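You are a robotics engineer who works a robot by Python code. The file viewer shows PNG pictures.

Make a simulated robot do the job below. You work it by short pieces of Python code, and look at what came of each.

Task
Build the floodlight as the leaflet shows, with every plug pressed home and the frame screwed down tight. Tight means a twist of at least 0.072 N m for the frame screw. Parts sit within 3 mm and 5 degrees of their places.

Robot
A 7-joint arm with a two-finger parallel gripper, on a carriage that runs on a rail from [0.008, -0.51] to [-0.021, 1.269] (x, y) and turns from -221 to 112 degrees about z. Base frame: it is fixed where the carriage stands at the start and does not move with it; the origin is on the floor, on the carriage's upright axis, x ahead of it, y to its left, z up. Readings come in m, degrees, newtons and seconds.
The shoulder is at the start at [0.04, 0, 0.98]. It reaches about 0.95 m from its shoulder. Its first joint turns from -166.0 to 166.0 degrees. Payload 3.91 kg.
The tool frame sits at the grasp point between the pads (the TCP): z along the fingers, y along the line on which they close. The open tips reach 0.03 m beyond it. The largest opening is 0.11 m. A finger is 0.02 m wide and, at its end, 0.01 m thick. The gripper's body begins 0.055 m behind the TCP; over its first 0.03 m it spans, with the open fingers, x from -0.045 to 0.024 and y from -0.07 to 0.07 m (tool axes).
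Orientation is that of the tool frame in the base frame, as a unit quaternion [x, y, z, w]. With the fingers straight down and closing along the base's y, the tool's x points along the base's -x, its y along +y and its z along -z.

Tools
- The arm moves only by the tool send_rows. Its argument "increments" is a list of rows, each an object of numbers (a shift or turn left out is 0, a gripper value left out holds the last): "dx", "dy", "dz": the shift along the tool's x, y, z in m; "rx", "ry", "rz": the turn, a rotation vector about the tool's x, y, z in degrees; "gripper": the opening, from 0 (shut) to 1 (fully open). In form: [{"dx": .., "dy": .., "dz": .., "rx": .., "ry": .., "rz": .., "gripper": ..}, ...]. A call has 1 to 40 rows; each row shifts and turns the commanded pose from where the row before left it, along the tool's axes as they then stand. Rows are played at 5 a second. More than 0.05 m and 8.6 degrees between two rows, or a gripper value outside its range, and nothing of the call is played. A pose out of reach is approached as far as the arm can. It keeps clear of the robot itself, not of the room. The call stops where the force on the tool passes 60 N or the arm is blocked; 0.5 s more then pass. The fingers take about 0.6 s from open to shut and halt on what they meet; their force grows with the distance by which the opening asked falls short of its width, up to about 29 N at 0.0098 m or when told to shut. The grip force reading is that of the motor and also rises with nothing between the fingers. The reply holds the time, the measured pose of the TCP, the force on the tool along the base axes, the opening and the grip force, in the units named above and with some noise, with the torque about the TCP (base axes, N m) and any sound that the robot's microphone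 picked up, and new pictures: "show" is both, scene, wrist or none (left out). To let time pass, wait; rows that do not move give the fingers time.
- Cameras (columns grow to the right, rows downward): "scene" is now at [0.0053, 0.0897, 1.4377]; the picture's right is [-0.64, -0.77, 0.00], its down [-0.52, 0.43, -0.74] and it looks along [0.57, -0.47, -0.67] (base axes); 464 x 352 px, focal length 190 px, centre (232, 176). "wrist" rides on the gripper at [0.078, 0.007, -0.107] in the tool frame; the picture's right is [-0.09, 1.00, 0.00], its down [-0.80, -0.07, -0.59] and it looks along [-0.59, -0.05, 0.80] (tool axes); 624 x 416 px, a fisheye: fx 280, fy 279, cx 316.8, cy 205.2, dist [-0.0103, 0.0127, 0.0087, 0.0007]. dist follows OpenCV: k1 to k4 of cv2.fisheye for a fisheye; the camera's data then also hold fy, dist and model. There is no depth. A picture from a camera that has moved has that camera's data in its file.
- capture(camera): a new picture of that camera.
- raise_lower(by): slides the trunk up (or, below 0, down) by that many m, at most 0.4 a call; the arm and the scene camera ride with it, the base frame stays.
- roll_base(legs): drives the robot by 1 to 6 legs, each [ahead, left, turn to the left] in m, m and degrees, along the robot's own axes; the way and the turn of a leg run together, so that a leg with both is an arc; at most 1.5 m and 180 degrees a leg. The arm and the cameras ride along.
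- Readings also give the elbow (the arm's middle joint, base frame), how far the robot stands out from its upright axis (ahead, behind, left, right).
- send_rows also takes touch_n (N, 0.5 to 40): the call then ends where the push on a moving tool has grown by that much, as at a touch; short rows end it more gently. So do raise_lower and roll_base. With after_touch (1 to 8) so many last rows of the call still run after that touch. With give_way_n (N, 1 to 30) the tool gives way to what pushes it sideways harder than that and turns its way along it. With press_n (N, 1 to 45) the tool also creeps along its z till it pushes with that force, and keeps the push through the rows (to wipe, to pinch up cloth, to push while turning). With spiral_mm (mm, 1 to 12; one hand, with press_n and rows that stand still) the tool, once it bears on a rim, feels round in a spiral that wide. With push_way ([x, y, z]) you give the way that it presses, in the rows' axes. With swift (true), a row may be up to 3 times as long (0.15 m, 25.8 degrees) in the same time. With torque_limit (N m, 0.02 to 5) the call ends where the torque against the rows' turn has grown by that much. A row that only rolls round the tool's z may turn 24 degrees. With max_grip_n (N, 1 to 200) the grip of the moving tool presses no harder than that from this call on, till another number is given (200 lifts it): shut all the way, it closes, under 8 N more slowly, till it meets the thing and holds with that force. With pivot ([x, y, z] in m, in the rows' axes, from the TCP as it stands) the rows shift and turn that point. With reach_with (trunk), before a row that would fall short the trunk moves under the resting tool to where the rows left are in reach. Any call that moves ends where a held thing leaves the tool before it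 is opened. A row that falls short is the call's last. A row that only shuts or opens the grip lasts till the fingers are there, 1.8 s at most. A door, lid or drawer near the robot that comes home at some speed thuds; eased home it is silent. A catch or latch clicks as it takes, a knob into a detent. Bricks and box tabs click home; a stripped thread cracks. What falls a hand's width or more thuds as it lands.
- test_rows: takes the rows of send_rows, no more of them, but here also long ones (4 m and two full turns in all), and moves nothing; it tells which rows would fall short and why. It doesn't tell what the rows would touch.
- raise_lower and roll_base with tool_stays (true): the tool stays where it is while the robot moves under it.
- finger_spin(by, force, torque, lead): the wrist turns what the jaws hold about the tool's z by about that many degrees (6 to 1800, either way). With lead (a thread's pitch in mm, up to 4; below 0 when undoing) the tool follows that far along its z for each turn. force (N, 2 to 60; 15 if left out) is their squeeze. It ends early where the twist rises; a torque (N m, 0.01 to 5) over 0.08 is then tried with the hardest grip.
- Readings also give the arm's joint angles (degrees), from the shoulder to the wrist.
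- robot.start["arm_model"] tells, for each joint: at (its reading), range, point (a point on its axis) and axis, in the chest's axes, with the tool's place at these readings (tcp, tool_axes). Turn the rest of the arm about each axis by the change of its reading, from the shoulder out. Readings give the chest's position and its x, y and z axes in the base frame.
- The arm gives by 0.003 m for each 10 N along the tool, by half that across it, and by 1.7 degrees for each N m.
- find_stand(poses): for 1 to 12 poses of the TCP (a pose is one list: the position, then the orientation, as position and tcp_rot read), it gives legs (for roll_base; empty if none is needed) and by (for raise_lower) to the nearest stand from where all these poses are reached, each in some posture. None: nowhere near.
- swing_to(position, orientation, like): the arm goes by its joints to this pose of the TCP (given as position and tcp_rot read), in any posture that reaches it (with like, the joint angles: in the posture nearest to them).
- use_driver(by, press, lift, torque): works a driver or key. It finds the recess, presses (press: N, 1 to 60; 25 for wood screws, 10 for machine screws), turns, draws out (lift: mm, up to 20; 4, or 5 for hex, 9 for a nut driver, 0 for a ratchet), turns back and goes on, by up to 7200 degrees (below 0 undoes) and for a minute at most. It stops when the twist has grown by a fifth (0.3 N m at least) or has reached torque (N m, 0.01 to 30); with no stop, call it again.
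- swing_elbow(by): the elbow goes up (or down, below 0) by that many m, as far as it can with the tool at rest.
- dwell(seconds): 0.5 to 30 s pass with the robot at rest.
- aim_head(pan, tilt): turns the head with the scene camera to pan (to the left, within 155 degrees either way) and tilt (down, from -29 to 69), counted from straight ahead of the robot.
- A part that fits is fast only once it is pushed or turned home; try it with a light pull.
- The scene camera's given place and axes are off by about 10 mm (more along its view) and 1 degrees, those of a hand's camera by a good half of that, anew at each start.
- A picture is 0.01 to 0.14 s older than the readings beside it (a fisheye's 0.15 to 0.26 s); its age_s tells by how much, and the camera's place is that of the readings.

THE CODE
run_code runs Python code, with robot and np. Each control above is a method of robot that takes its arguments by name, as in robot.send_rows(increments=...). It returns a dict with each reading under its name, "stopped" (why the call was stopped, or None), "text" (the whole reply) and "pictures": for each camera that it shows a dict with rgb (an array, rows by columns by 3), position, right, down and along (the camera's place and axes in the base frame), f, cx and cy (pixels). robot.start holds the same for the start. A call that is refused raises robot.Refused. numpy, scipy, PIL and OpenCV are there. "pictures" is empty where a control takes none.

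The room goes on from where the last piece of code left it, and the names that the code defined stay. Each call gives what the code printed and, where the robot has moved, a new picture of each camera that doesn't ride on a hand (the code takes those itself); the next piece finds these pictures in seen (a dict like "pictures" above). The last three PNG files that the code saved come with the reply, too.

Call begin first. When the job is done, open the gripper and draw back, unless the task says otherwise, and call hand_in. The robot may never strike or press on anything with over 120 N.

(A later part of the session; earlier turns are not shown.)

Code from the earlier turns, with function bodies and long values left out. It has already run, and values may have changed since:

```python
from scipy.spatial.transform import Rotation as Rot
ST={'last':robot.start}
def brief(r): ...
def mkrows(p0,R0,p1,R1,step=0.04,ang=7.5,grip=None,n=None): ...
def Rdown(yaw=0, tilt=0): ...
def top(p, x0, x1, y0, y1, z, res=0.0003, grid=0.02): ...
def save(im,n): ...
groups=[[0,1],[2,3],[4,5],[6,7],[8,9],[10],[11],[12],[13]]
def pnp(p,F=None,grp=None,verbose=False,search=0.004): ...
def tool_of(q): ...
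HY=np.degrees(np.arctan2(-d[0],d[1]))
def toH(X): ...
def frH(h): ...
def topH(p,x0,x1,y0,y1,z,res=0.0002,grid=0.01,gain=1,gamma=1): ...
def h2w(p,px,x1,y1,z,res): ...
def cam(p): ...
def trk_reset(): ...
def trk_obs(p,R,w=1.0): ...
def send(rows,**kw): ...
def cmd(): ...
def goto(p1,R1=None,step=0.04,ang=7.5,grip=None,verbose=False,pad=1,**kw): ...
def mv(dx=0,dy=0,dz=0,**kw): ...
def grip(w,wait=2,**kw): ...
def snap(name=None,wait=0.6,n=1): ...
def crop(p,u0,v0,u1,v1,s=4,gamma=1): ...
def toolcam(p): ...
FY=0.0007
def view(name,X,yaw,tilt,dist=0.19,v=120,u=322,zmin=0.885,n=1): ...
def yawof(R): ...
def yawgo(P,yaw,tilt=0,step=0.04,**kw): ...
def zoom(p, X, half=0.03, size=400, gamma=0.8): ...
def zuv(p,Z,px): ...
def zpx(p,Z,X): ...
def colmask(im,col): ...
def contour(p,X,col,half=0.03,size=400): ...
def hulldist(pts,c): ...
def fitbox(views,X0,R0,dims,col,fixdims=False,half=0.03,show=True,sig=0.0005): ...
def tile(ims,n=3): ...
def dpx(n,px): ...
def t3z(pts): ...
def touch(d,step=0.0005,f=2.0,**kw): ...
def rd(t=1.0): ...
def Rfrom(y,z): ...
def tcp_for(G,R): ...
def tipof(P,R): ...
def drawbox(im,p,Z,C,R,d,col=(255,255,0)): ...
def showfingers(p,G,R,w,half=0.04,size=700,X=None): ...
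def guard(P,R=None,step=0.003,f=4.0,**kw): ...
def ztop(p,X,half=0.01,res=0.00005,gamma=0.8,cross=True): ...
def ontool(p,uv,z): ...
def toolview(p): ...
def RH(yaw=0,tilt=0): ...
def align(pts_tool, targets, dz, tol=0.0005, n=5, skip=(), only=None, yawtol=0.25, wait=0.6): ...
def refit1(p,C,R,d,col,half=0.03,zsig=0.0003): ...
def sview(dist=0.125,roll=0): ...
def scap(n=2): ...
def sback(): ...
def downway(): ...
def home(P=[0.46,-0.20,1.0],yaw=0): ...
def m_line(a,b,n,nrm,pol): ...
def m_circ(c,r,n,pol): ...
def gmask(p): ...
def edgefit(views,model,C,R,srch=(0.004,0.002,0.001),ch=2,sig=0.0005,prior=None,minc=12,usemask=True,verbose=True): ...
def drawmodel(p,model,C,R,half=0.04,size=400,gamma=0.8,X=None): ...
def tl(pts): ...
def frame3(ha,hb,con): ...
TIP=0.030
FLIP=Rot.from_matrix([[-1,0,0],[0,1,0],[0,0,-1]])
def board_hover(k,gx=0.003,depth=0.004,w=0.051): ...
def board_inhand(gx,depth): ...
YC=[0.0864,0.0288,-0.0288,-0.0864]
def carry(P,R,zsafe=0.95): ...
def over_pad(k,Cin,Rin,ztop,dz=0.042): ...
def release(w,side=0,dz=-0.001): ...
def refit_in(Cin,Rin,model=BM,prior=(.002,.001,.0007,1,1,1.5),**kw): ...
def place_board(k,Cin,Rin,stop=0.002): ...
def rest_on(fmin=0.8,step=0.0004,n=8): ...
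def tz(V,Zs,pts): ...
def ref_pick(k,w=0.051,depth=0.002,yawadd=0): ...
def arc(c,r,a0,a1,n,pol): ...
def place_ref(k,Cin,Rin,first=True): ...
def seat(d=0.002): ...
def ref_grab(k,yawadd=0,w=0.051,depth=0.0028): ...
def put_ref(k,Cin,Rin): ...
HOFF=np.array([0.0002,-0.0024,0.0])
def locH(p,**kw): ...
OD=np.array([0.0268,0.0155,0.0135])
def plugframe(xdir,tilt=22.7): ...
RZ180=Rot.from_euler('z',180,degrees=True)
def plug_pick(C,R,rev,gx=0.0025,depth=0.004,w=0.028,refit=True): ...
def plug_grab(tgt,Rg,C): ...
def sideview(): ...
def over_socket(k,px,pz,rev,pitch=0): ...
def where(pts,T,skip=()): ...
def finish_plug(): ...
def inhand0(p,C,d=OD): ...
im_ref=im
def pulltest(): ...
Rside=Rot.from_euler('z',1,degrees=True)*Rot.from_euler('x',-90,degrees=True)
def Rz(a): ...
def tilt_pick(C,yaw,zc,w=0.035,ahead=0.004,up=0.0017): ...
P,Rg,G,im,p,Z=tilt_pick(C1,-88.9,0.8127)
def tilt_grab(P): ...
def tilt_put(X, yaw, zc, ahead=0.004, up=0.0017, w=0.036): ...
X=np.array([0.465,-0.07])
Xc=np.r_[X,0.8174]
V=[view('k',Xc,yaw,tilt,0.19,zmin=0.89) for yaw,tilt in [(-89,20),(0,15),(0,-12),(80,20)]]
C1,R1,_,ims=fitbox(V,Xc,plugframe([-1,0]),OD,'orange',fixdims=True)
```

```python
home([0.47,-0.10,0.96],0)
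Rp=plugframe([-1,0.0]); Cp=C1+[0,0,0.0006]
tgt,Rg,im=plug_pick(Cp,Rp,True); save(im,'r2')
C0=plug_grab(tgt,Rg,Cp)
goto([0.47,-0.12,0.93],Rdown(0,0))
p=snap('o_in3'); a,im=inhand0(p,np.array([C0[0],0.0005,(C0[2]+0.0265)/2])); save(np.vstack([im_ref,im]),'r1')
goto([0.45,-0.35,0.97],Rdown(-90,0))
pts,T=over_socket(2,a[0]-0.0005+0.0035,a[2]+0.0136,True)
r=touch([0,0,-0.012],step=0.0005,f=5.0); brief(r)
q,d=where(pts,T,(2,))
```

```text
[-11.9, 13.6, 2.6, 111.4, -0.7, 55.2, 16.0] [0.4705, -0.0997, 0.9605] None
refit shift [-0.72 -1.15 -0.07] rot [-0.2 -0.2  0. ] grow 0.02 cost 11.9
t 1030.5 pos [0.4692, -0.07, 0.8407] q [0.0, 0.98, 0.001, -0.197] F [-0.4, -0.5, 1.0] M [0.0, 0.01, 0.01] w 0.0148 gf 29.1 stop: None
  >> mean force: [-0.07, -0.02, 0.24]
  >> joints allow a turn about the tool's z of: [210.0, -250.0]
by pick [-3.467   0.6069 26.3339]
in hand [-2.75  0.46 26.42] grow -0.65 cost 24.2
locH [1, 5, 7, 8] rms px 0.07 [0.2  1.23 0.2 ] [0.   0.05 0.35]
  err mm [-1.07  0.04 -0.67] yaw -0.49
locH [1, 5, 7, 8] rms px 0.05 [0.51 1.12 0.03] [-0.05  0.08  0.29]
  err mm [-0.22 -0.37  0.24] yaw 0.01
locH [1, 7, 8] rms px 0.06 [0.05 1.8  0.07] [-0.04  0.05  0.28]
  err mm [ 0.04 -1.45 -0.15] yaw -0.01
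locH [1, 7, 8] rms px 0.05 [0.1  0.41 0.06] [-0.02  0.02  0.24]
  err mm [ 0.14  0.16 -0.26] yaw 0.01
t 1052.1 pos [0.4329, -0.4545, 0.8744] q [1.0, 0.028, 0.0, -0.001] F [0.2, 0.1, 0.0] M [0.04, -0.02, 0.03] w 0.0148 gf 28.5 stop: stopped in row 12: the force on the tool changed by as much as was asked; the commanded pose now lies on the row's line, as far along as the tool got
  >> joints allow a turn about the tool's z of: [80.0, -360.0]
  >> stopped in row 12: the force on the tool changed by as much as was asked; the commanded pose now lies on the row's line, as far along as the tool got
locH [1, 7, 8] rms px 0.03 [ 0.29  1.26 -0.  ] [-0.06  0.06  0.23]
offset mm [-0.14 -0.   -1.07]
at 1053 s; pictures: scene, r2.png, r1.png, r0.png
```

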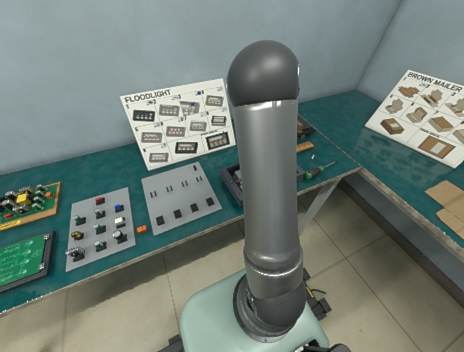

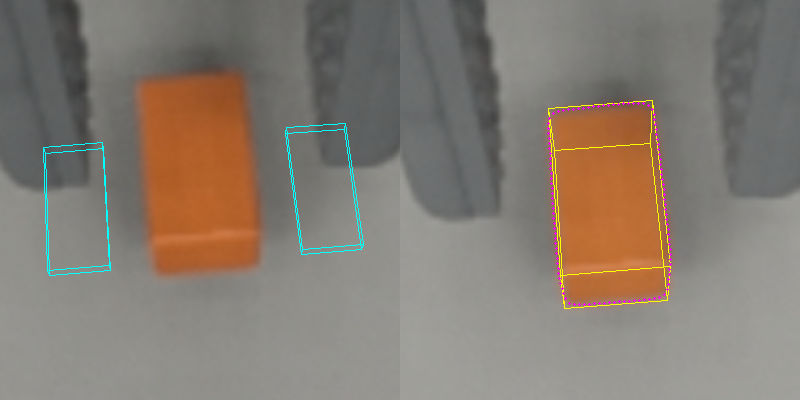

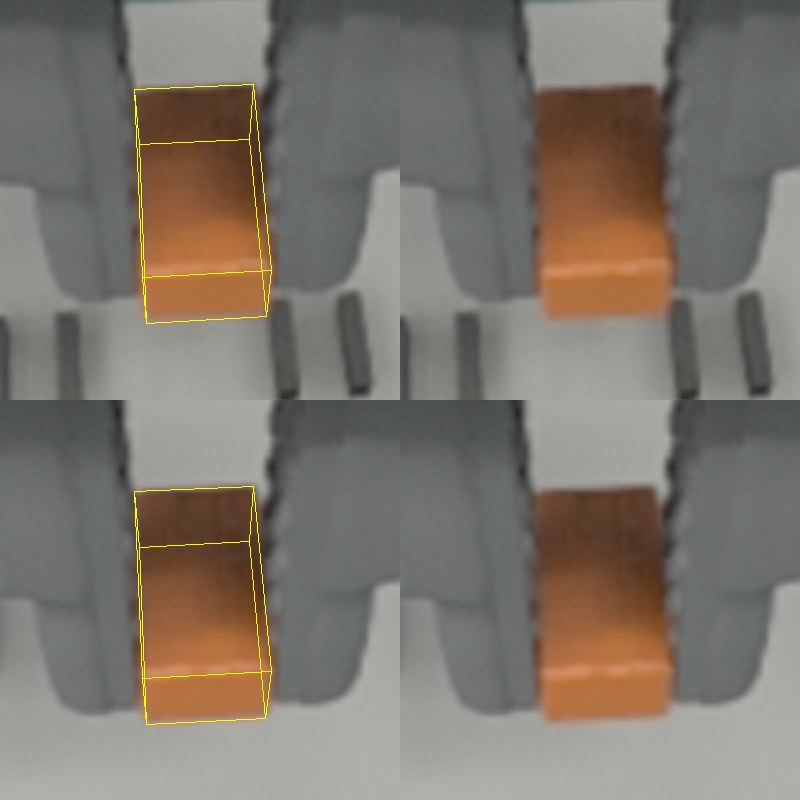

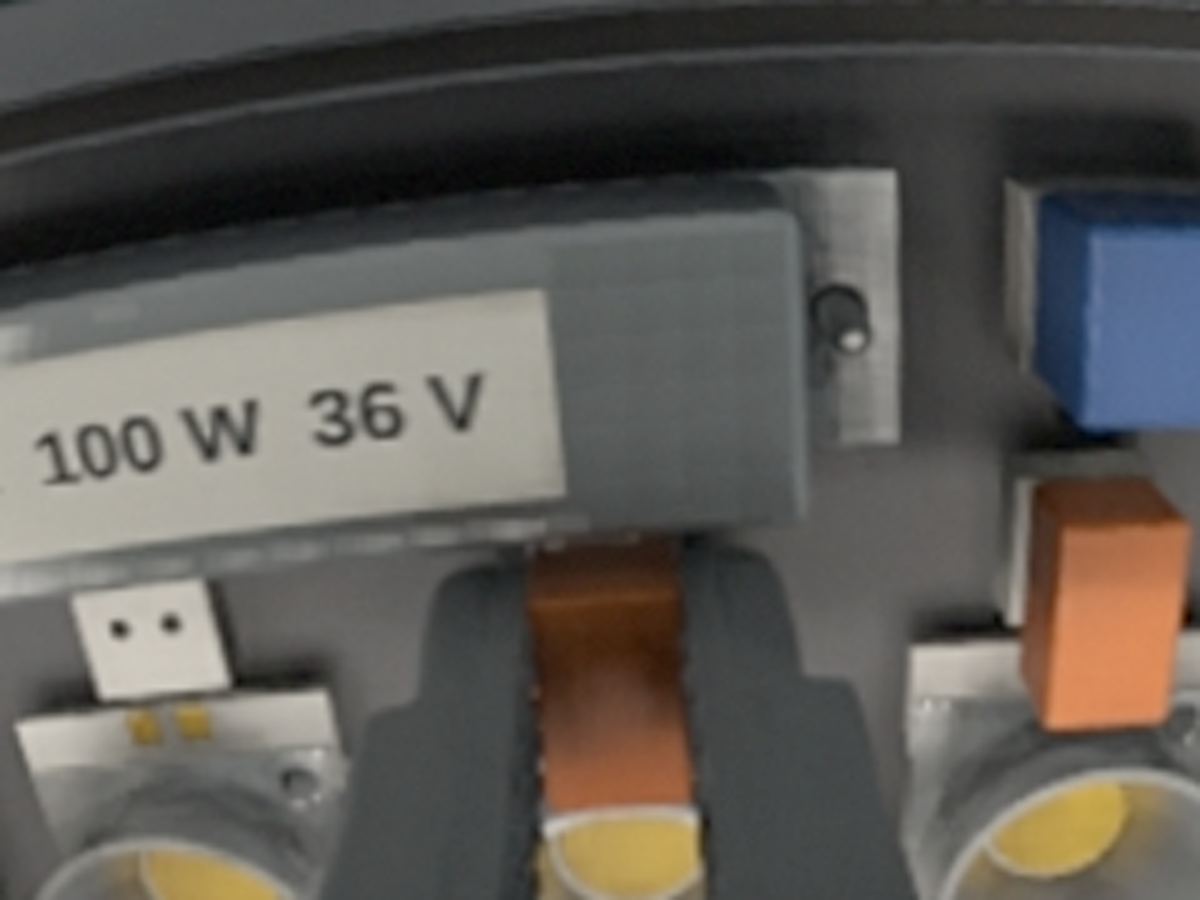

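```python
r=send([{}]*10,press_n=20,spiral_mm=2,push_way=downway()); brief(r); print(rd(0.6))
q,d=where(pts,T,(2,)); save(crop(q,200,40,440,220,5,0.7),'r0')
if 'snap' in r['text']:
    pulltest(); release(0.023,0,0.0); mv(dz=0.03); grip(0.06,wait=0); yawgo([0.44,-0.35,0.98],-60,0); home([0.42,-0.02,0.98],0)
    X=np.array([0.3895,0.0561,0.807])
    V=[view('k',X,yaw,tilt,0.19,zmin=0.905) for yaw,tilt in [(60,15),(0,-8),(0,22)]]
    C3,R3,_,ims=fitbox(V,X,Rz(91)*Rot.from_euler('x',180,degrees=True),OD,'orange',fixdims=True); save(tile(ims),'r1')
    save(top(V[1],0.33,0.45,0.0,0.16,0.805,0.0002,0.01),'r2')
```

```text
t 1060.3 pos [0.4333, -0.4544, 0.8684] q [1.0, 0.023, -0.001, 0.0] F [-2.0, 1.5, 0.6] M [0.02, 0.09, 0.04] w 0.0148 gf 28.9 stop: stopped in row 10: it sank and bears again, or is held from two sides; the commanded pose is now the measured one
  >> mean force: [0.1, -0.89, 8.18]
  >> joints allow a turn about the tool's z of: [80.0, -360.0]
  >> the tool went since the first touch: [0.0001, 0.0002, -0.0049]
  >> heard: snap
  >> stopped in row 10: it sank and bears again, or is held from two sides; the commanded pose is now the measured one
(array([ 0.4333, -0.4544,  0.8684]), array([-2.3 ,  0.86,  0.34]), array([0.04, 0.12, 0.06]))
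locH [1, 7, 8] rms px 0.06 [0.35 0.54 0.1 ] [-0.18  0.16  0.11]
offset mm [-0.16 -0.1  -6.8 ]
pull (array([ 0.4333, -0.4544,  0.8684]), array([-2.33,  1.37,  0.69]), array([0.02, 0.13, 0.03]))
pull (array([ 0.4333, -0.4545,  0.8684]), array([-1.17,  2.78, -1.8 ]), array([0.1 , 0.09, 0.04]))
pull (array([ 0.4333, -0.4546,  0.8684]), array([-1.  ,  2.31, -4.49]), array([0.11, 0.04, 0.03]))
push (array([ 0.4332, -0.4543,  0.8683]), array([-2.32, -0.47, 12.66]), array([-0.02,  0.1 ,  0.04]))
t 1068.9 pos [0.4348, -0.4538, 0.8681] q [1.0, 0.024, -0.002, 0.002] F [1.0, 1.0, -0.1] M [0.0, 0.02, 0.0] w 0.0228 gf 0.1 stop: None
  >> mean force: [-1.01, -0.35, -0.18]
  >> joints allow a turn about the tool's z of: [80.0, -360.0]
[-23.0, 9.9, 4.0, 113.0, -1.0, 57.2, 28.5] [0.4195, -0.0182, 0.979] None
C [0.3899 0.056  0.8076] dims [26.8 15.5 13.5] cost 25.0
[[-0.0136  0.9998 -0.0117]
 [ 0.9999  0.0135 -0.0075]
 [-0.0073 -0.0118 -0.9999]]
at 1087 s; pictures: scene, r0.png, r1.png, r2.png
```

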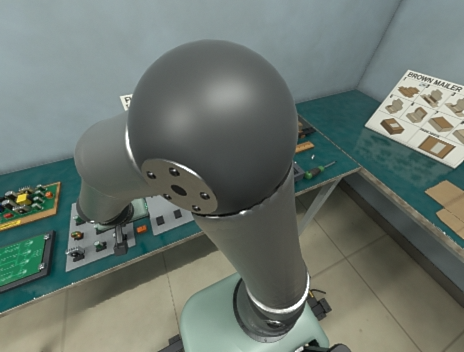

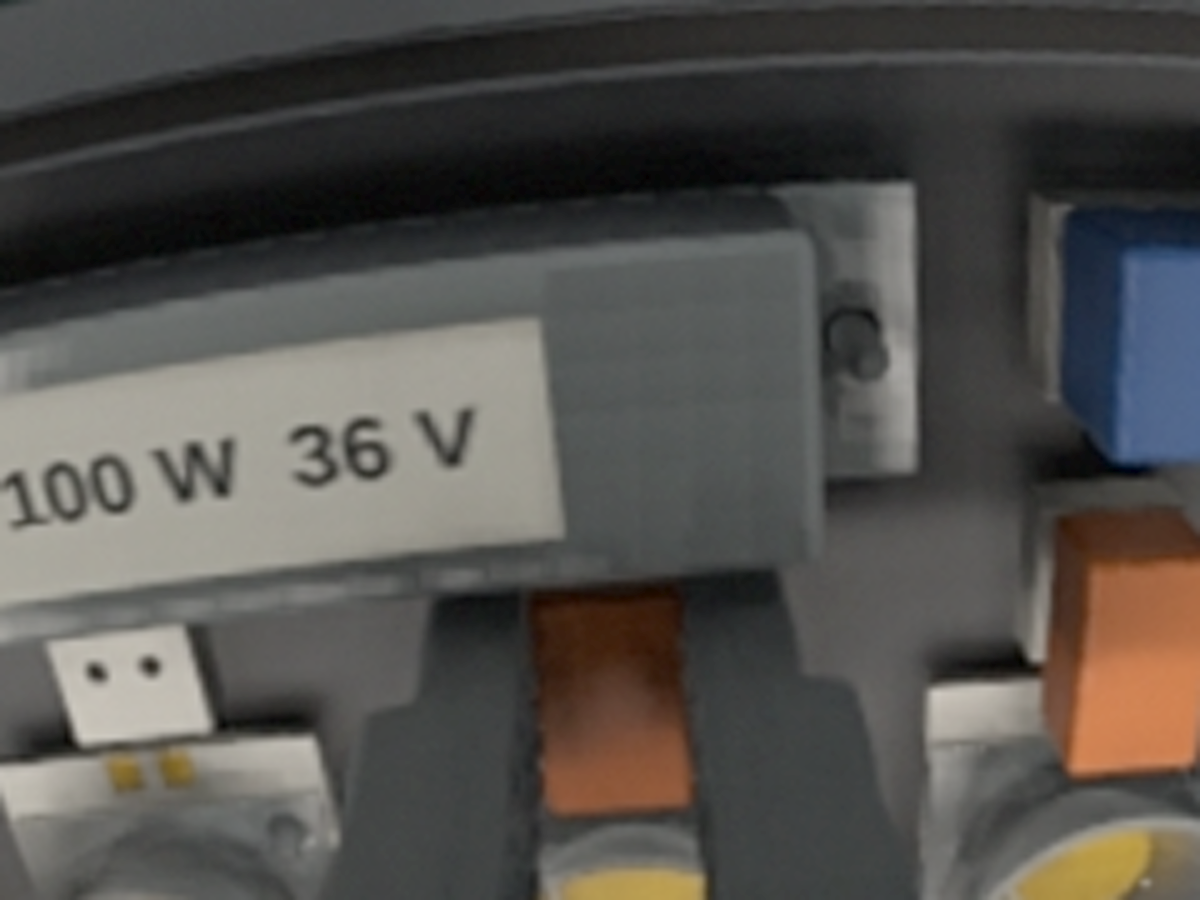

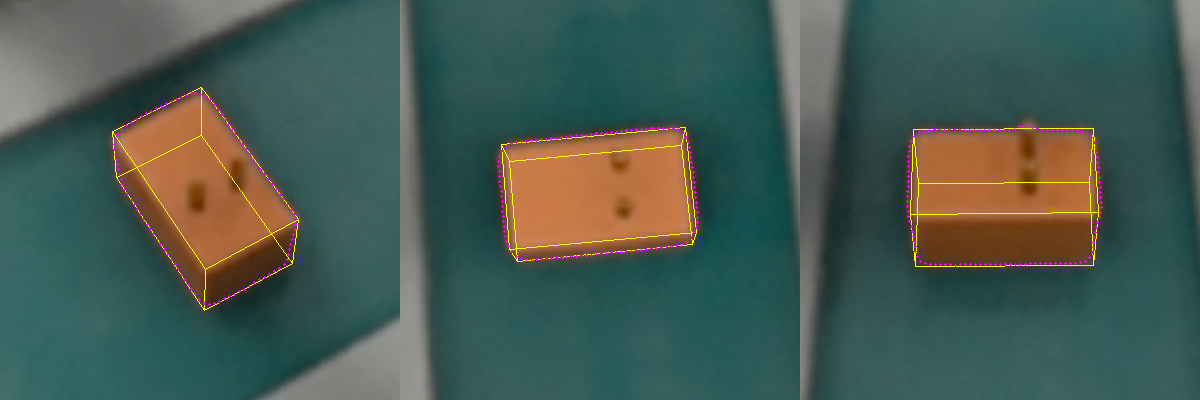

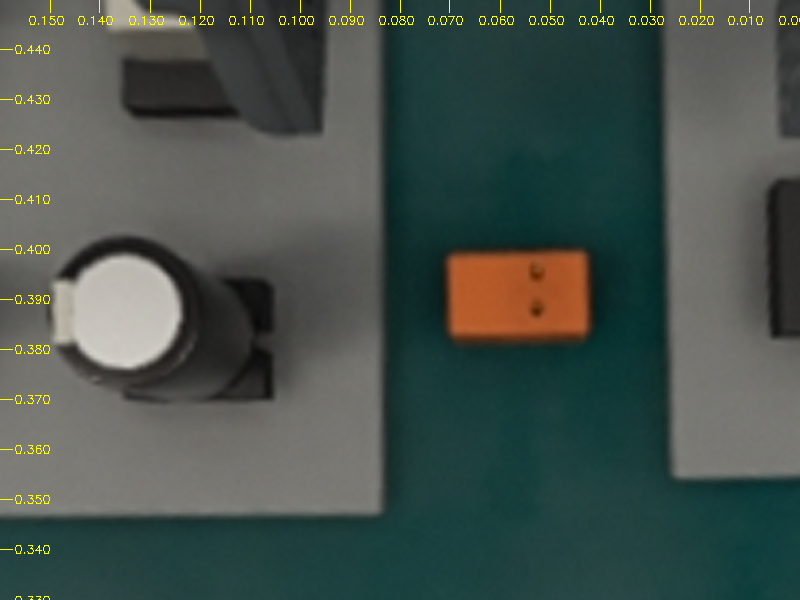

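```python
P,Rg,G,im,p,Z=tilt_pick(np.array([0.3898,0.0553]),1.0,0.8067,w=0.033,ahead=0.001,up=0.0015); drawbox(im,p,Z,C3,R3,OD); save(im,'r0')
```

```text
[-77.5, 22.7, -24.9, 140.2, -105.7, 28.1, 157.9] [0.0921, -0.045, 1.3172]
at 1090 s; pictures: scene, r0.png
```

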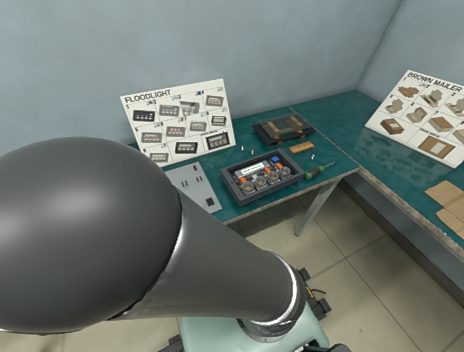

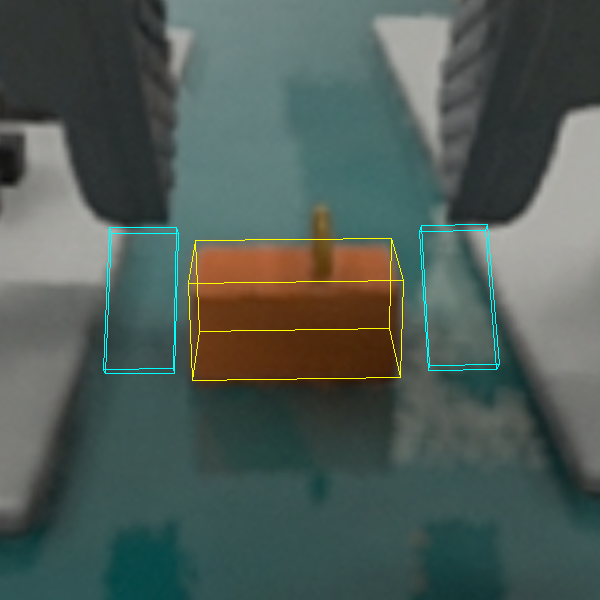

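```python
tilt_grab(P)
goto([0.43,0.0,0.93],Rdown(0,10),step=0.02,ang=6); print(ST['last']['joint angles'])
goto([0.46,-0.08,0.92],Rdown(-60,-10),step=0.02,ang=6); print(ST['last']['joint angles'])
X=np.array([0.465,-0.10])
tilt_put(X,-89,0.8125+0.001,ahead=0.001,up=0.0015)
goto([0.47,-0.10,0.93],Rdown(-60,0),grip=0.55)
Xc=np.r_[X,0.8127]
V=[view('k',Xc,yaw,tilt,0.19,zmin=0.89) for yaw,tilt in [(0,10),(-89,-8),(-89,22)]]
C1,R1,_,ims=fitbox(V,Xc,Rside,OD,'orange',fixdims=True); save(tile(ims),'r0')
```

```text
t 1095.4 pos [0.3697, 0.0551, 0.8294] q [-0.008, 0.924, 0.005, 0.382] F [-0.1, 0.5, 0.0] M [0.01, 0.0, -0.01] w 0.0256 gf 16.6 stop: None
  >> mean force: [-0.06, 0.04, -0.29]
  >> joints allow a turn about the tool's z of: [10.0, -170.0]
[-38.6, 12.4, -8.6, 119.1, -5.5, 40.2, 35.6]
[-26.8, 18.4, -16.7, 113.5, 18.0, 53.5, 60.4]
[-2.2, 26.3, -11.9, 121.2, 60.2, 61.2, 37.1] [0.2444, -0.2144, 1.3068]
touch at [-0.2965  0.022  -0.4132] stopped in row 13: the force on the tool changed by as much as was asked; the commanded pose now lies on the row's line, as far along as the tool got
C [ 0.4638 -0.0998  0.8127] dims [26.8 15.5 13.5] cost 41.1
[[ 0.9998  0.0036 -0.0192]
 [ 0.0191  0.0093  0.9998]
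 [ 0.0038 -1.      0.0093]]
at 1125 s; pictures: scene, r0.png
```

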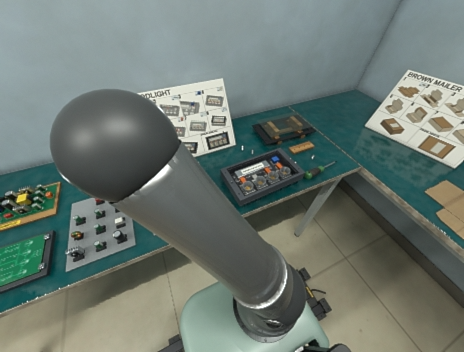

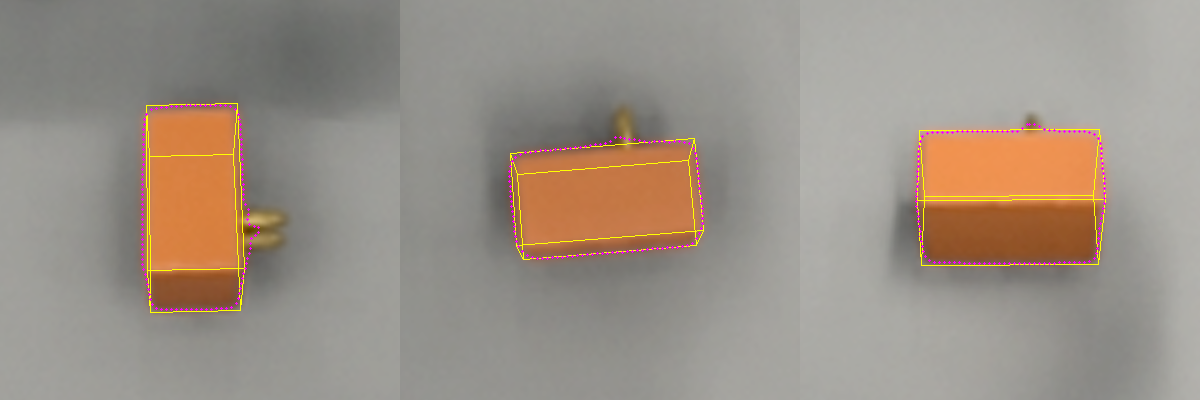

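```python
P,Rg,G,im,p,Z=tilt_pick(C1,-88.9,0.8127); drawbox(im,p,Z,C1,R1,OD); save(im,'r1')
tilt_grab(P)
X=np.array([0.465,-0.07])
tilt_put(X,-88.9,0.805+0.0136)
goto([0.47,-0.10,0.93],Rdown(-40,0),grip=0.55)
Xc=np.r_[0.463,-0.069,0.8155]
V=[view('k',Xc,yaw,tilt,0.19,zmin=0.89) for yaw,tilt in [(-89,20),(0,15),(0,-12),(80,20)]]
C1,R1,_,ims=fitbox(V,Xc,plugframe([-1,0]),OD,'orange',fixdims=True); save(tile(ims,4),'r0')
```

```text
[-61.8, 42.9, -38.6, 106.9, -16.4, 60.6, 127.6] [0.1913, 0.0221, 1.2379]
t 1134.4 pos [0.4638, -0.084, 0.8353] q [0.648, 0.659, -0.267, 0.274] F [0.1, 0.1, -0.6] M [0.02, 0.01, -0.02] w 0.0261 gf 16.6 stop: None
  >> mean force: [-0.01, 0.29, 0.01]
  >> joints allow a turn about the tool's z of: [110.0, -340.0]
[-2.7, 25.6, -8.1, 121.9, 62.0, 58.1, 38.7] [0.2414, -0.2072, 1.3072]
touch at [ 0.26   -0.7776  0.2868] stopped in row 10: the force on the tool changed by as much as was asked; the commanded pose now lies on the row's line, as far along as the tool got
C [ 0.4638 -0.0712  0.8144] dims [26.8 15.5 13.5] cost 25.5
[[-0.9208 -0.0033  0.39  ]
 [-0.0287 -0.9967 -0.0763]
 [ 0.389  -0.0814  0.9176]]
at 1163 s; pictures: scene, r1.png, r0.png
```

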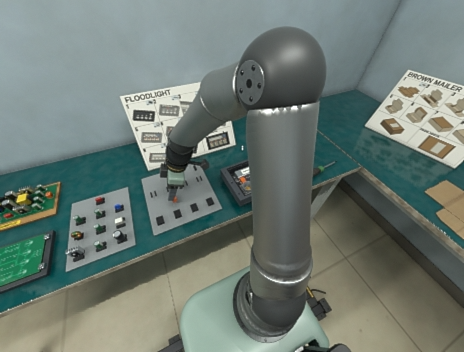

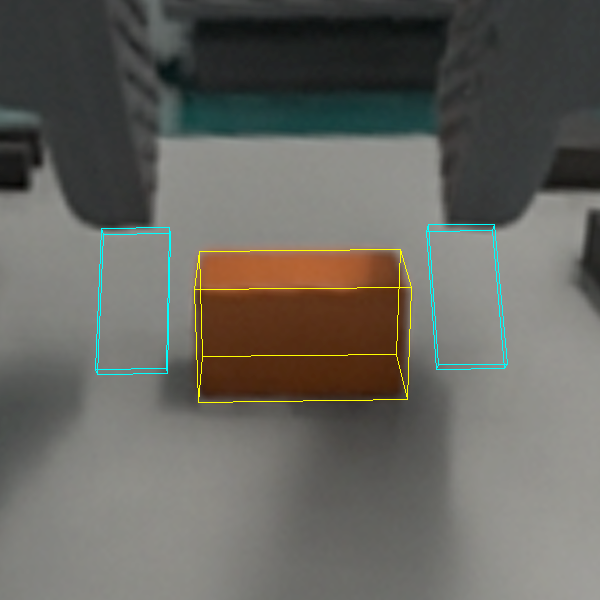

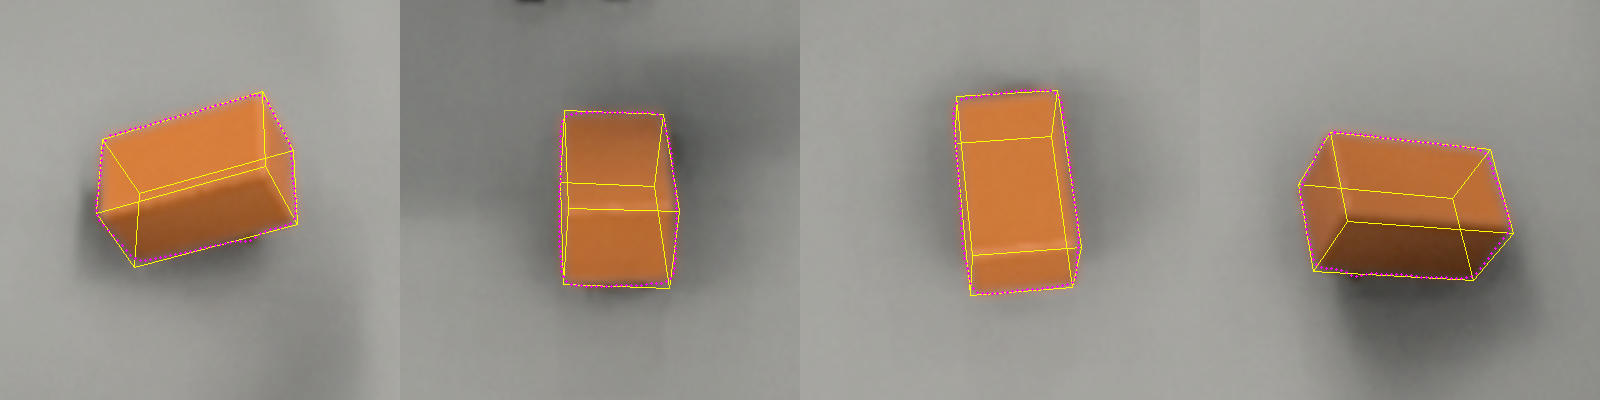

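```python
home([0.47,-0.10,0.96],0)
Rp=plugframe([-1,-0.02]); Cp=np.r_[C1[:2],0.8155]
tgt,Rg,im=plug_pick(Cp,Rp,True); save(im,'r2')
C0=plug_grab(tgt,Rg,Cp)
goto([0.47,-0.12,0.93],Rdown(0,0))
p=snap('o_in4'); a,im=inhand0(p,np.array([C0[0],0.0005,(C0[2]+0.0265)/2])); save(np.vstack([im_ref,im]),'r1')
goto([0.45,-0.35,0.97],Rdown(-90,0))
groups_all=list(groups)
_locH2=locH
def locH(p,skip=(),**kw): return _locH2(p,skip=tuple(skip)+(0,1,2,3,4),**kw)
pts,T=over_socket(1,a[0]-0.0005+0.0035,a[2]+0.0136,True)
r=touch([0,0,-0.012],step=0.0005,f=5.0); brief(r)
q,d=where(pts,T,(1,))
```

```text
[-14.0, 13.4, 0.0, 111.6, 0.2, 54.8, 15.3] [0.4713, -0.1013, 0.9588] None
refit shift [-1.21  0.03 -0.06] rot [-0.2 -0.7 -0.5] grow 0.15 cost 11.9
t 1176.7 pos [0.4685, -0.0716, 0.8407] q [-0.011, 0.981, -0.001, -0.195] F [0.8, 1.0, -0.8] M [-0.01, 0.04, -0.02] w 0.0149 gf 28.6 stop: None
  >> mean force: [-0.15, 0.14, 0.15]
  >> joints allow a turn about the tool's z of: [210.0, -240.0]
by pick [-4.918   0.3686 25.2955]
in hand [-4.63  0.46 25.9 ] grow -0.56 cost 18.4
locH [7] rms px 0.00 [-0.31  0.5   0.02] [0. 0. 0.]
  err mm [0.1  0.34 2.41] yaw -0.13
locH [5, 8] rms px 0.03 [-0.15  0.63  0.42] [-0.03  0.08  0.37]
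  err mm [ 0.34 -0.29 -0.94] yaw -0.57
locH [5, 7, 8] rms px 0.04 [ 0.58  0.92 -0.05] [-0.05  0.09  0.19]
  err mm [-0.56 -0.25 -0.61] yaw 0.35
TOUCH: stopped in row 14: the force on the tool changed by as much as was asked; the commanded pose now lies on the row's line, as far along as the tool got [0.4329, -0.3962, 0.8831] [-0.5, 0.4, 0.6]
Traceback (most recent call last):
  File "code95", line 12, in <module>
    pts,T=over_socket(1,a[0]-0.0005+0.0035,a[2]+0.0136,True)
    ^^^^^
TypeError: cannot unpack non-iterable NoneType object
at 1195 s; pictures: scene, r2.png, r1.png
```

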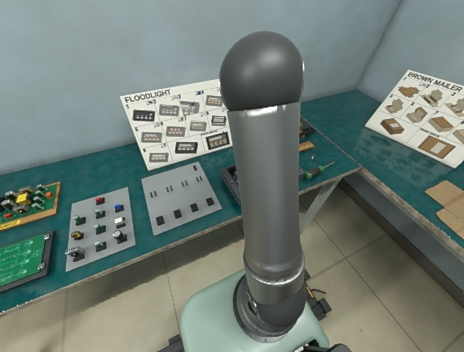

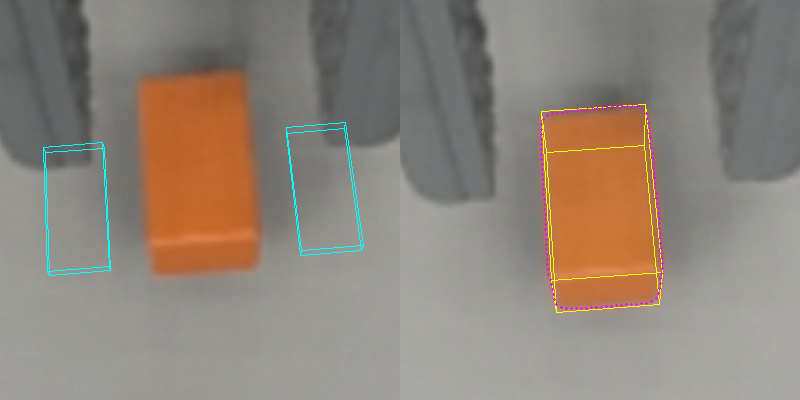

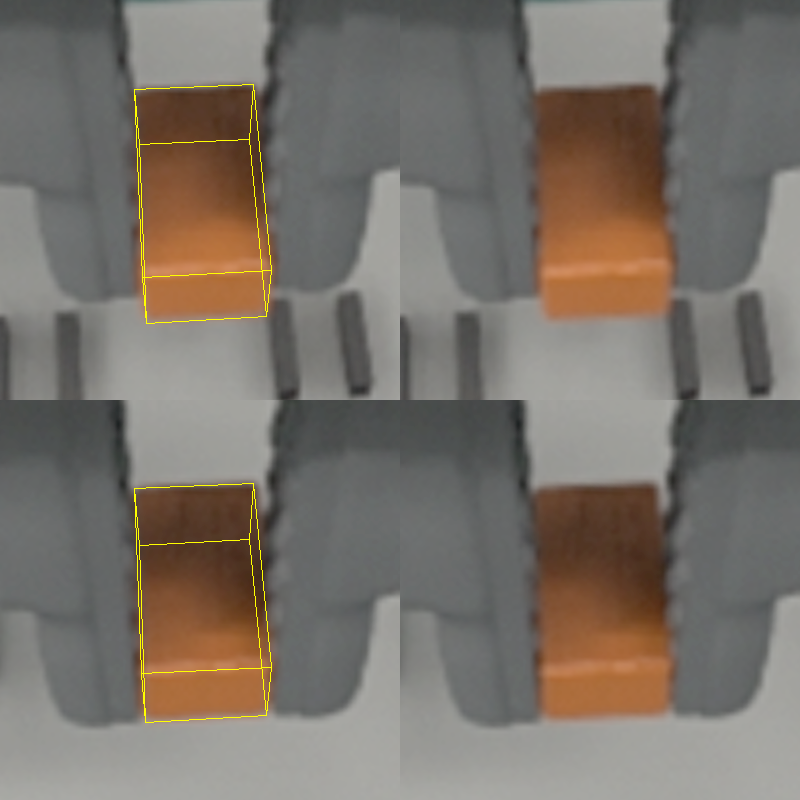

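```python
mv(dz=0.02,step=0.005); mv(dz=0.07,step=0.02); yawgo([0.46,-0.25,0.97],-80,0); goto([0.47,-0.10,0.94],Rdown(0,0))
Rg=Rp*RZ180*FLIP; Cin=np.array([a[0]-0.0005,FY,a[2]]); Cp=np.array([0.464,-0.07,0.8158])
P=Cp-Rg.apply(Cin); goto(P+[0,0,0.03],Rg,step=0.02); guard(P+[0,0,0.004]); r=touch([0,0,-0.008],step=0.0004,f=2.5); print((np.array(r['position'])-P)*1000)
grip(0.020); grip(0.028)
send([{'dx':-0.0015,'dz':-0.0005},{'dx':-0.0015},{}])
p=snap('o_in4'); a,im=inhand0(p,np.array([-0.002,0.0005,0.0264]))
r=grip(0.0,wait=3,max_grip_n=10); r=grip(0.0,wait=2,max_grip_n=200); brief(r)
pg=snap('g'); Pg,Rq=pg['tool']; C0=Rq.inv().apply(np.r_[Cp[:2],0.8155]-Pg); print('by pick',C0*1000)
mv(dz=0.01,step=0.003); mv(dz=0.06,step=0.02); goto([0.47,-0.12,0.93],Rdown(0,0))
p=snap('o_in4'); a,im=inhand0(p,np.array([a[0],0.0005,(C0[2]+0.0265)/2])); save(np.vstack([im_ref,im]),'r1')
```

```text
[ 1.4276  0.8947 -1.7722]
in hand [-0.87 -0.04 26.4 ] grow 0.31 cost 21.6
t 1215.7 pos [0.4739, -0.0697, 0.839] q [-0.008, 0.981, -0.002, -0.196] F [-0.4, 1.1, 0.4] M [0.0, -0.02, 0.0] w 0.0148 gf 29.1 stop: None
  >> mean force: [-0.14, -0.12, 0.17]
  >> joints allow a turn about the tool's z of: [210.0, -240.0]
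by pick [ 0.5485 -0.6997 25.7172]
in hand [-0.22  0.44 26.11] grow -0.58 cost 32.6
at 1220 s; pictures: scene, r1.png
```

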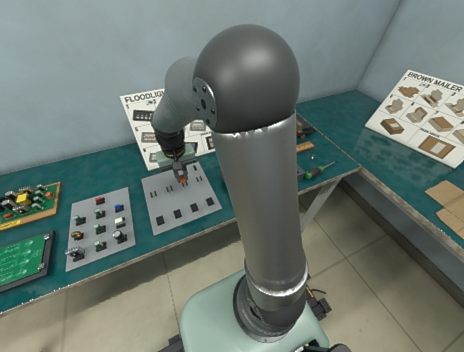

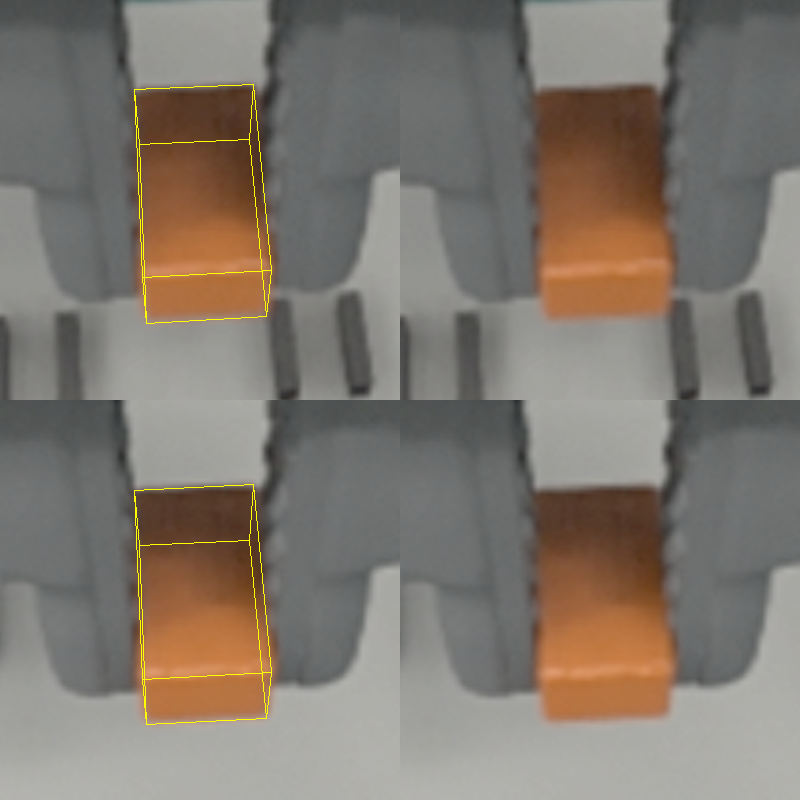

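```python
goto([0.45,-0.35,0.97],Rdown(-90,0))
out=over_socket(1,a[0]-0.0005+0.0035,a[2]+0.0136,True)
if out:
    pts,T=out
    r=touch([0,0,-0.012],step=0.0005,f=5.0); brief(r)
    q,d=where(pts,T,(1,))
```

```text
locH [7] rms px 0.00 [-0.22  0.43  0.01] [0. 0. 0.]
  err mm [ 0.98 -0.55 -1.6 ] yaw -0.03
locH [7] rms px 0.00 [0.05 0.65 0.02] [ 0.  0. -0.]
  err mm [ 0.06  0.18 -0.97] yaw -0.03
locH [7] rms px 0.00 [0.26 0.85 0.03] [ 0.   -0.   -0.01]
  err mm [-0.27  1.42 -0.65] yaw -0.05
locH [5, 7, 8] rms px 0.04 [ 0.47  0.33 -0.45] [-0.08  0.04  0.25]
  err mm [-0.59  0.26  0.21] yaw -0.28
locH [5, 7, 8] rms px 0.04 [ 0.44  0.34 -0.44] [-0.08  0.05  0.24]
  err mm [-0.11  0.05 -0.3 ] yaw -0.28
t 1238.7 pos [0.4272, -0.3954, 0.8725] q [1.0, 0.029, -0.002, 0.0] F [-0.1, -1.1, -0.4] M [-0.01, 0.01, 0.02] w 0.0148 gf 29.0 stop: stopped in row 14: the force on the tool changed by as much as was asked; the commanded pose now lies on the row's line, as far along as the tool got
  >> joints allow a turn about the tool's z of: [80.0, -360.0]
  >> stopped in row 14: the force on the tool changed by as much as was asked; the commanded pose now lies on the row's line, as far along as the tool got
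locH [7] rms px 0.00 [-0.41  0.4   0.02] [0.   0.   0.01]
offset mm [-0.85  1.17 -2.4 ]
at 1239 s; pictures: scene, r0.png
```

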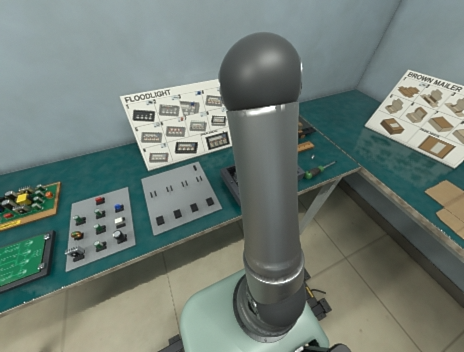

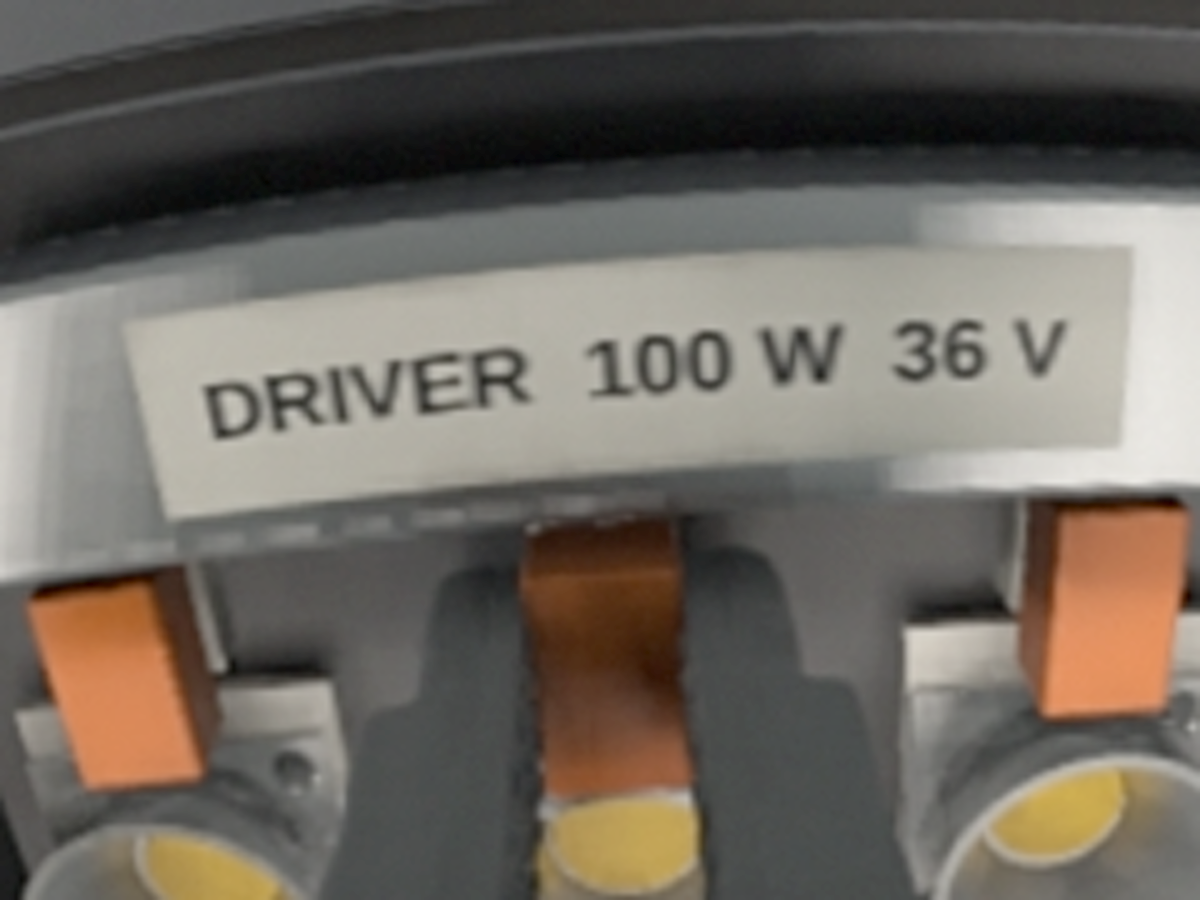

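```python
r=send([{}]*10,press_n=20,spiral_mm=2,push_way=downway()); brief(r); print(rd(0.6))
q,d=where(pts,T,(1,)); save(crop(q,200,40,440,220,5,0.7),'r0')
if 'snap' in r['text']:
    pulltest(); release(0.023,0,0.0)
```

```text
t 1242.6 pos [0.4263, -0.3962, 0.8674] q [1.0, 0.029, 0.003, -0.003] F [-3.2, -0.2, 0.3] M [0.05, 0.1, 0.01] w 0.0148 gf 29.3 stop: stopped in row 10: it sank and bears again, or is held from two sides; the commanded pose is now the measured one
  >> mean force: [-2.1, -0.06, 9.36]
  >> joints allow a turn about the tool's z of: [80.0, -360.0]
  >> the tool went since the first touch: [-0.0004, -0.0005, -0.0055]
  >> heard: snap
  >> stopped in row 10: it sank and bears again, or is held from two sides; the commanded pose is now the measured one
(array([ 0.4263, -0.3962,  0.8674]), array([-2.98,  0.52,  0.07]), array([0.  , 0.09, 0.02]))
locH [7] rms px 0.00 [0.05 0.31 0.01] [ 0.  0. -0.]
offset mm [-0.93  0.24 -7.72]
pull (array([ 0.4263, -0.3962,  0.8674]), array([-2.73,  1.05,  0.67]), array([0.02, 0.12, 0.02]))
pull (array([ 0.4264, -0.3962,  0.8674]), array([-2.68,  0.8 , -2.46]), array([0.  , 0.11, 0.03]))
push (array([ 0.4263, -0.3963,  0.8673]), array([-4.26,  1.89, 10.8 ]), array([0.03, 0.14, 0.05]))
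t 1250.0 pos [0.427, -0.3981, 0.8666] q [1.0, 0.029, 0.008, -0.001] F [0.2, 0.0, 0.1] M [0.01, 0.04, -0.02] w 0.0228 gf 0.0 stop: None
  >> mean force: [-0.38, 0.56, -0.07]
  >> joints allow a turn about the tool's z of: [80.0, -360.0]
at 1253 s; pictures: scene, r0.png
```

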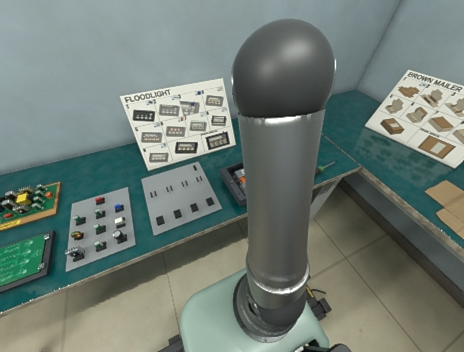

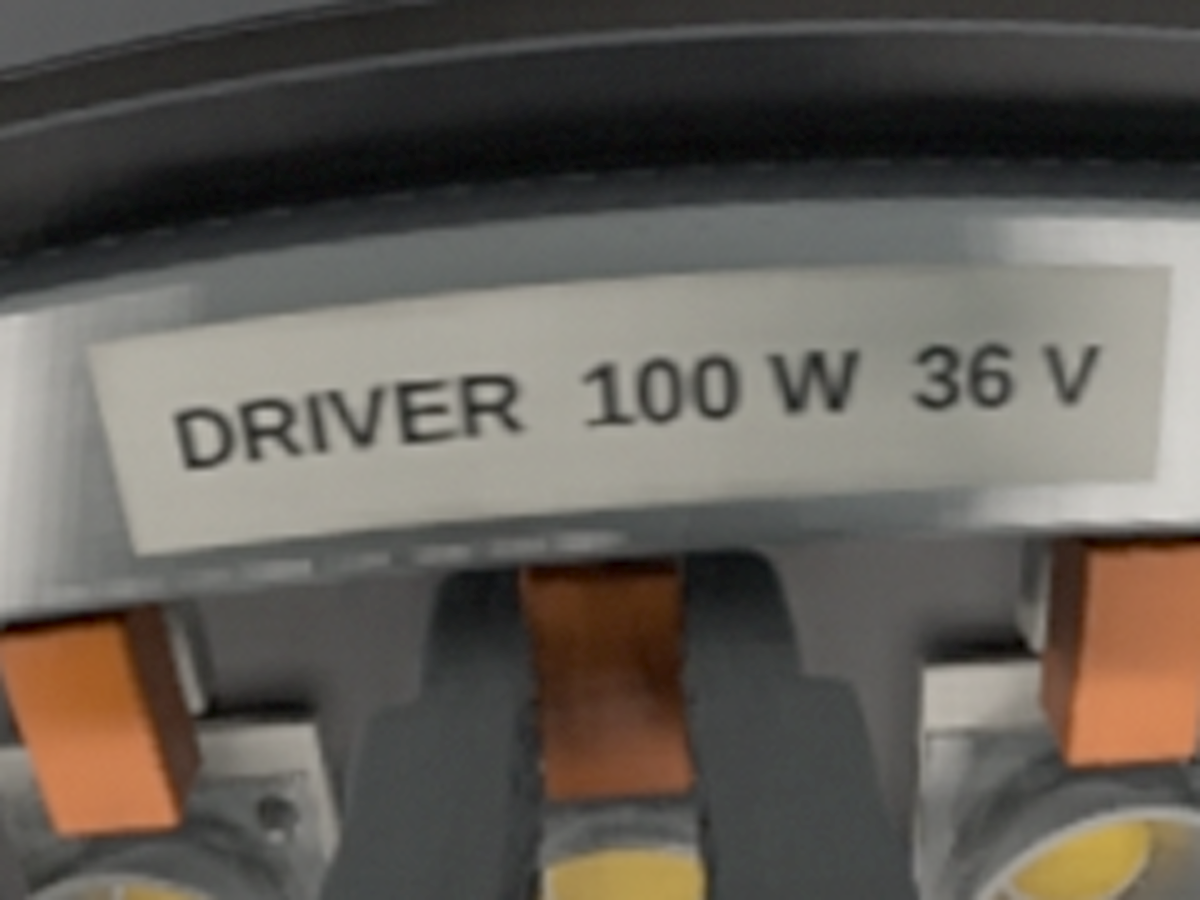

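```python
mv(dz=0.02); yawgo([0.44,-0.45,0.95],-80,0); home([0.44,-0.46,0.96],HY)
R=RH(0,0); grip(0.026)
G=frH([0.0028,YC[3],0.839])-HOFF
carry(tcp_for(G+[0,0,0.03],R),R)
pts=np.array([[0,FY,TIP]]); q,e=align(pts,[frH([0.0028,YC[3],0.839])],0.025,tol=0.001,n=2)
guard(cmd()[0]+[0,0,-0.025+e[2]],step=0.002,f=3); r=grip(0.0,wait=3,max_grip_n=10); r=grip(0.0,wait=1,max_grip_n=200); brief(r)
pulltest(); release(0.023,0,0)
grip(0.001)
for X in [[0.0035,YC[3],0.8487],[0.0035,YC[2],0.8487],[0.0035,YC[1],0.8487],[0.0035,YC[0],0.8487],[0.0399,-0.0915,0.8538]]:
    G=frH(X)-HOFF; goto(tcp_for(G+[0,0,0.025],R),R); guard(tcp_for(G+[0,0,0.004],R),step=0.003)
    r=touch([0,0,-0.012],step=0.0007,f=15); P,F,M=rd(0.5); p=snap(wait=0)
    print(X,'tip z',round(p['tool'][0][2]-TIP,4),F,[l for l in r['text'].split('\n') if 'heard' in l],bool(r['stopped']))
    mv(dz=0.03,step=0.01)
```

```text
[30.9, 16.6, -2.2, 107.3, 0.8, 56.3, -35.5] [0.4402, -0.4607, 0.9599] None
locH [5, 7] rms px 0.00 [-1.04 -0.27  0.13] [ 0.   -0.    0.25]
  err mm [ 0.64 -1.36 -4.93] yaw 0
locH [5] rms px 0.00 [-0.07 -0.15  0.  ] [-0.  0. -0.]
  err mm [-0.35  1.68  0.5 ] yaw 0
locH [5] rms px 0.00 [-0.47 -0.42  0.  ] [-0.    0.   -0.01]
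  err mm [ 0.54  1.05 -0.06] yaw 0
t 1270.2 pos [0.4343, -0.5125, 0.8686] q [-0.029, 1.0, -0.001, 0.002] F [-0.1, 0.7, -0.2] M [0.0, 0.01, 0.0] w 0.0146 gf 29.4 stop: None
  >> mean force: [-0.15, -0.03, 0.11]
  >> joints allow a turn about the tool's z of: [260.0, -180.0]
pull (array([ 0.4342, -0.5124,  0.8686]), array([ 2.74, -1.29,  0.1 ]), array([-0.05, -0.07,  0.  ]))
pull (array([ 0.4343, -0.5125,  0.8686]), array([ 0.06, -0.38, -2.83]), array([-0.01,  0.03,  0.01]))
push (array([ 0.4341, -0.5124,  0.8686]), array([0.9 , 0.57, 8.42]), array([ 0.05, -0.09,  0.01]))
t 1276.4 pos [0.4337, -0.512, 0.8693] q [-0.029, 1.0, 0.0, 0.003] F [0.0, 0.3, 0.2] M [0.01, -0.01, 0.0] w 0.0229 gf 0.0 stop: None
  >> mean force: [0.3, 0.16, 0.17]
  >> joints allow a turn about the tool's z of: [260.0, -180.0]
[0.0035, -0.0864, 0.8487] tip z 0.85 [ 0.25 -0.21  0.3 ] [] True
[0.0035, -0.0288, 0.8487] tip z 0.8499 [-0.34  0.1   0.58] [] True
[0.0035, 0.0288, 0.8487] tip z 0.8499 [-0.24  0.01  0.41] [] True
[0.0035, 0.0864, 0.8487] tip z 0.8497 [-0.43  0.1   0.11] [] True
[0.0399, -0.0915, 0.8538] tip z 0.8552 [-0.51  0.59 -0.04] [] True
at 1320 s; pictures: scene
```

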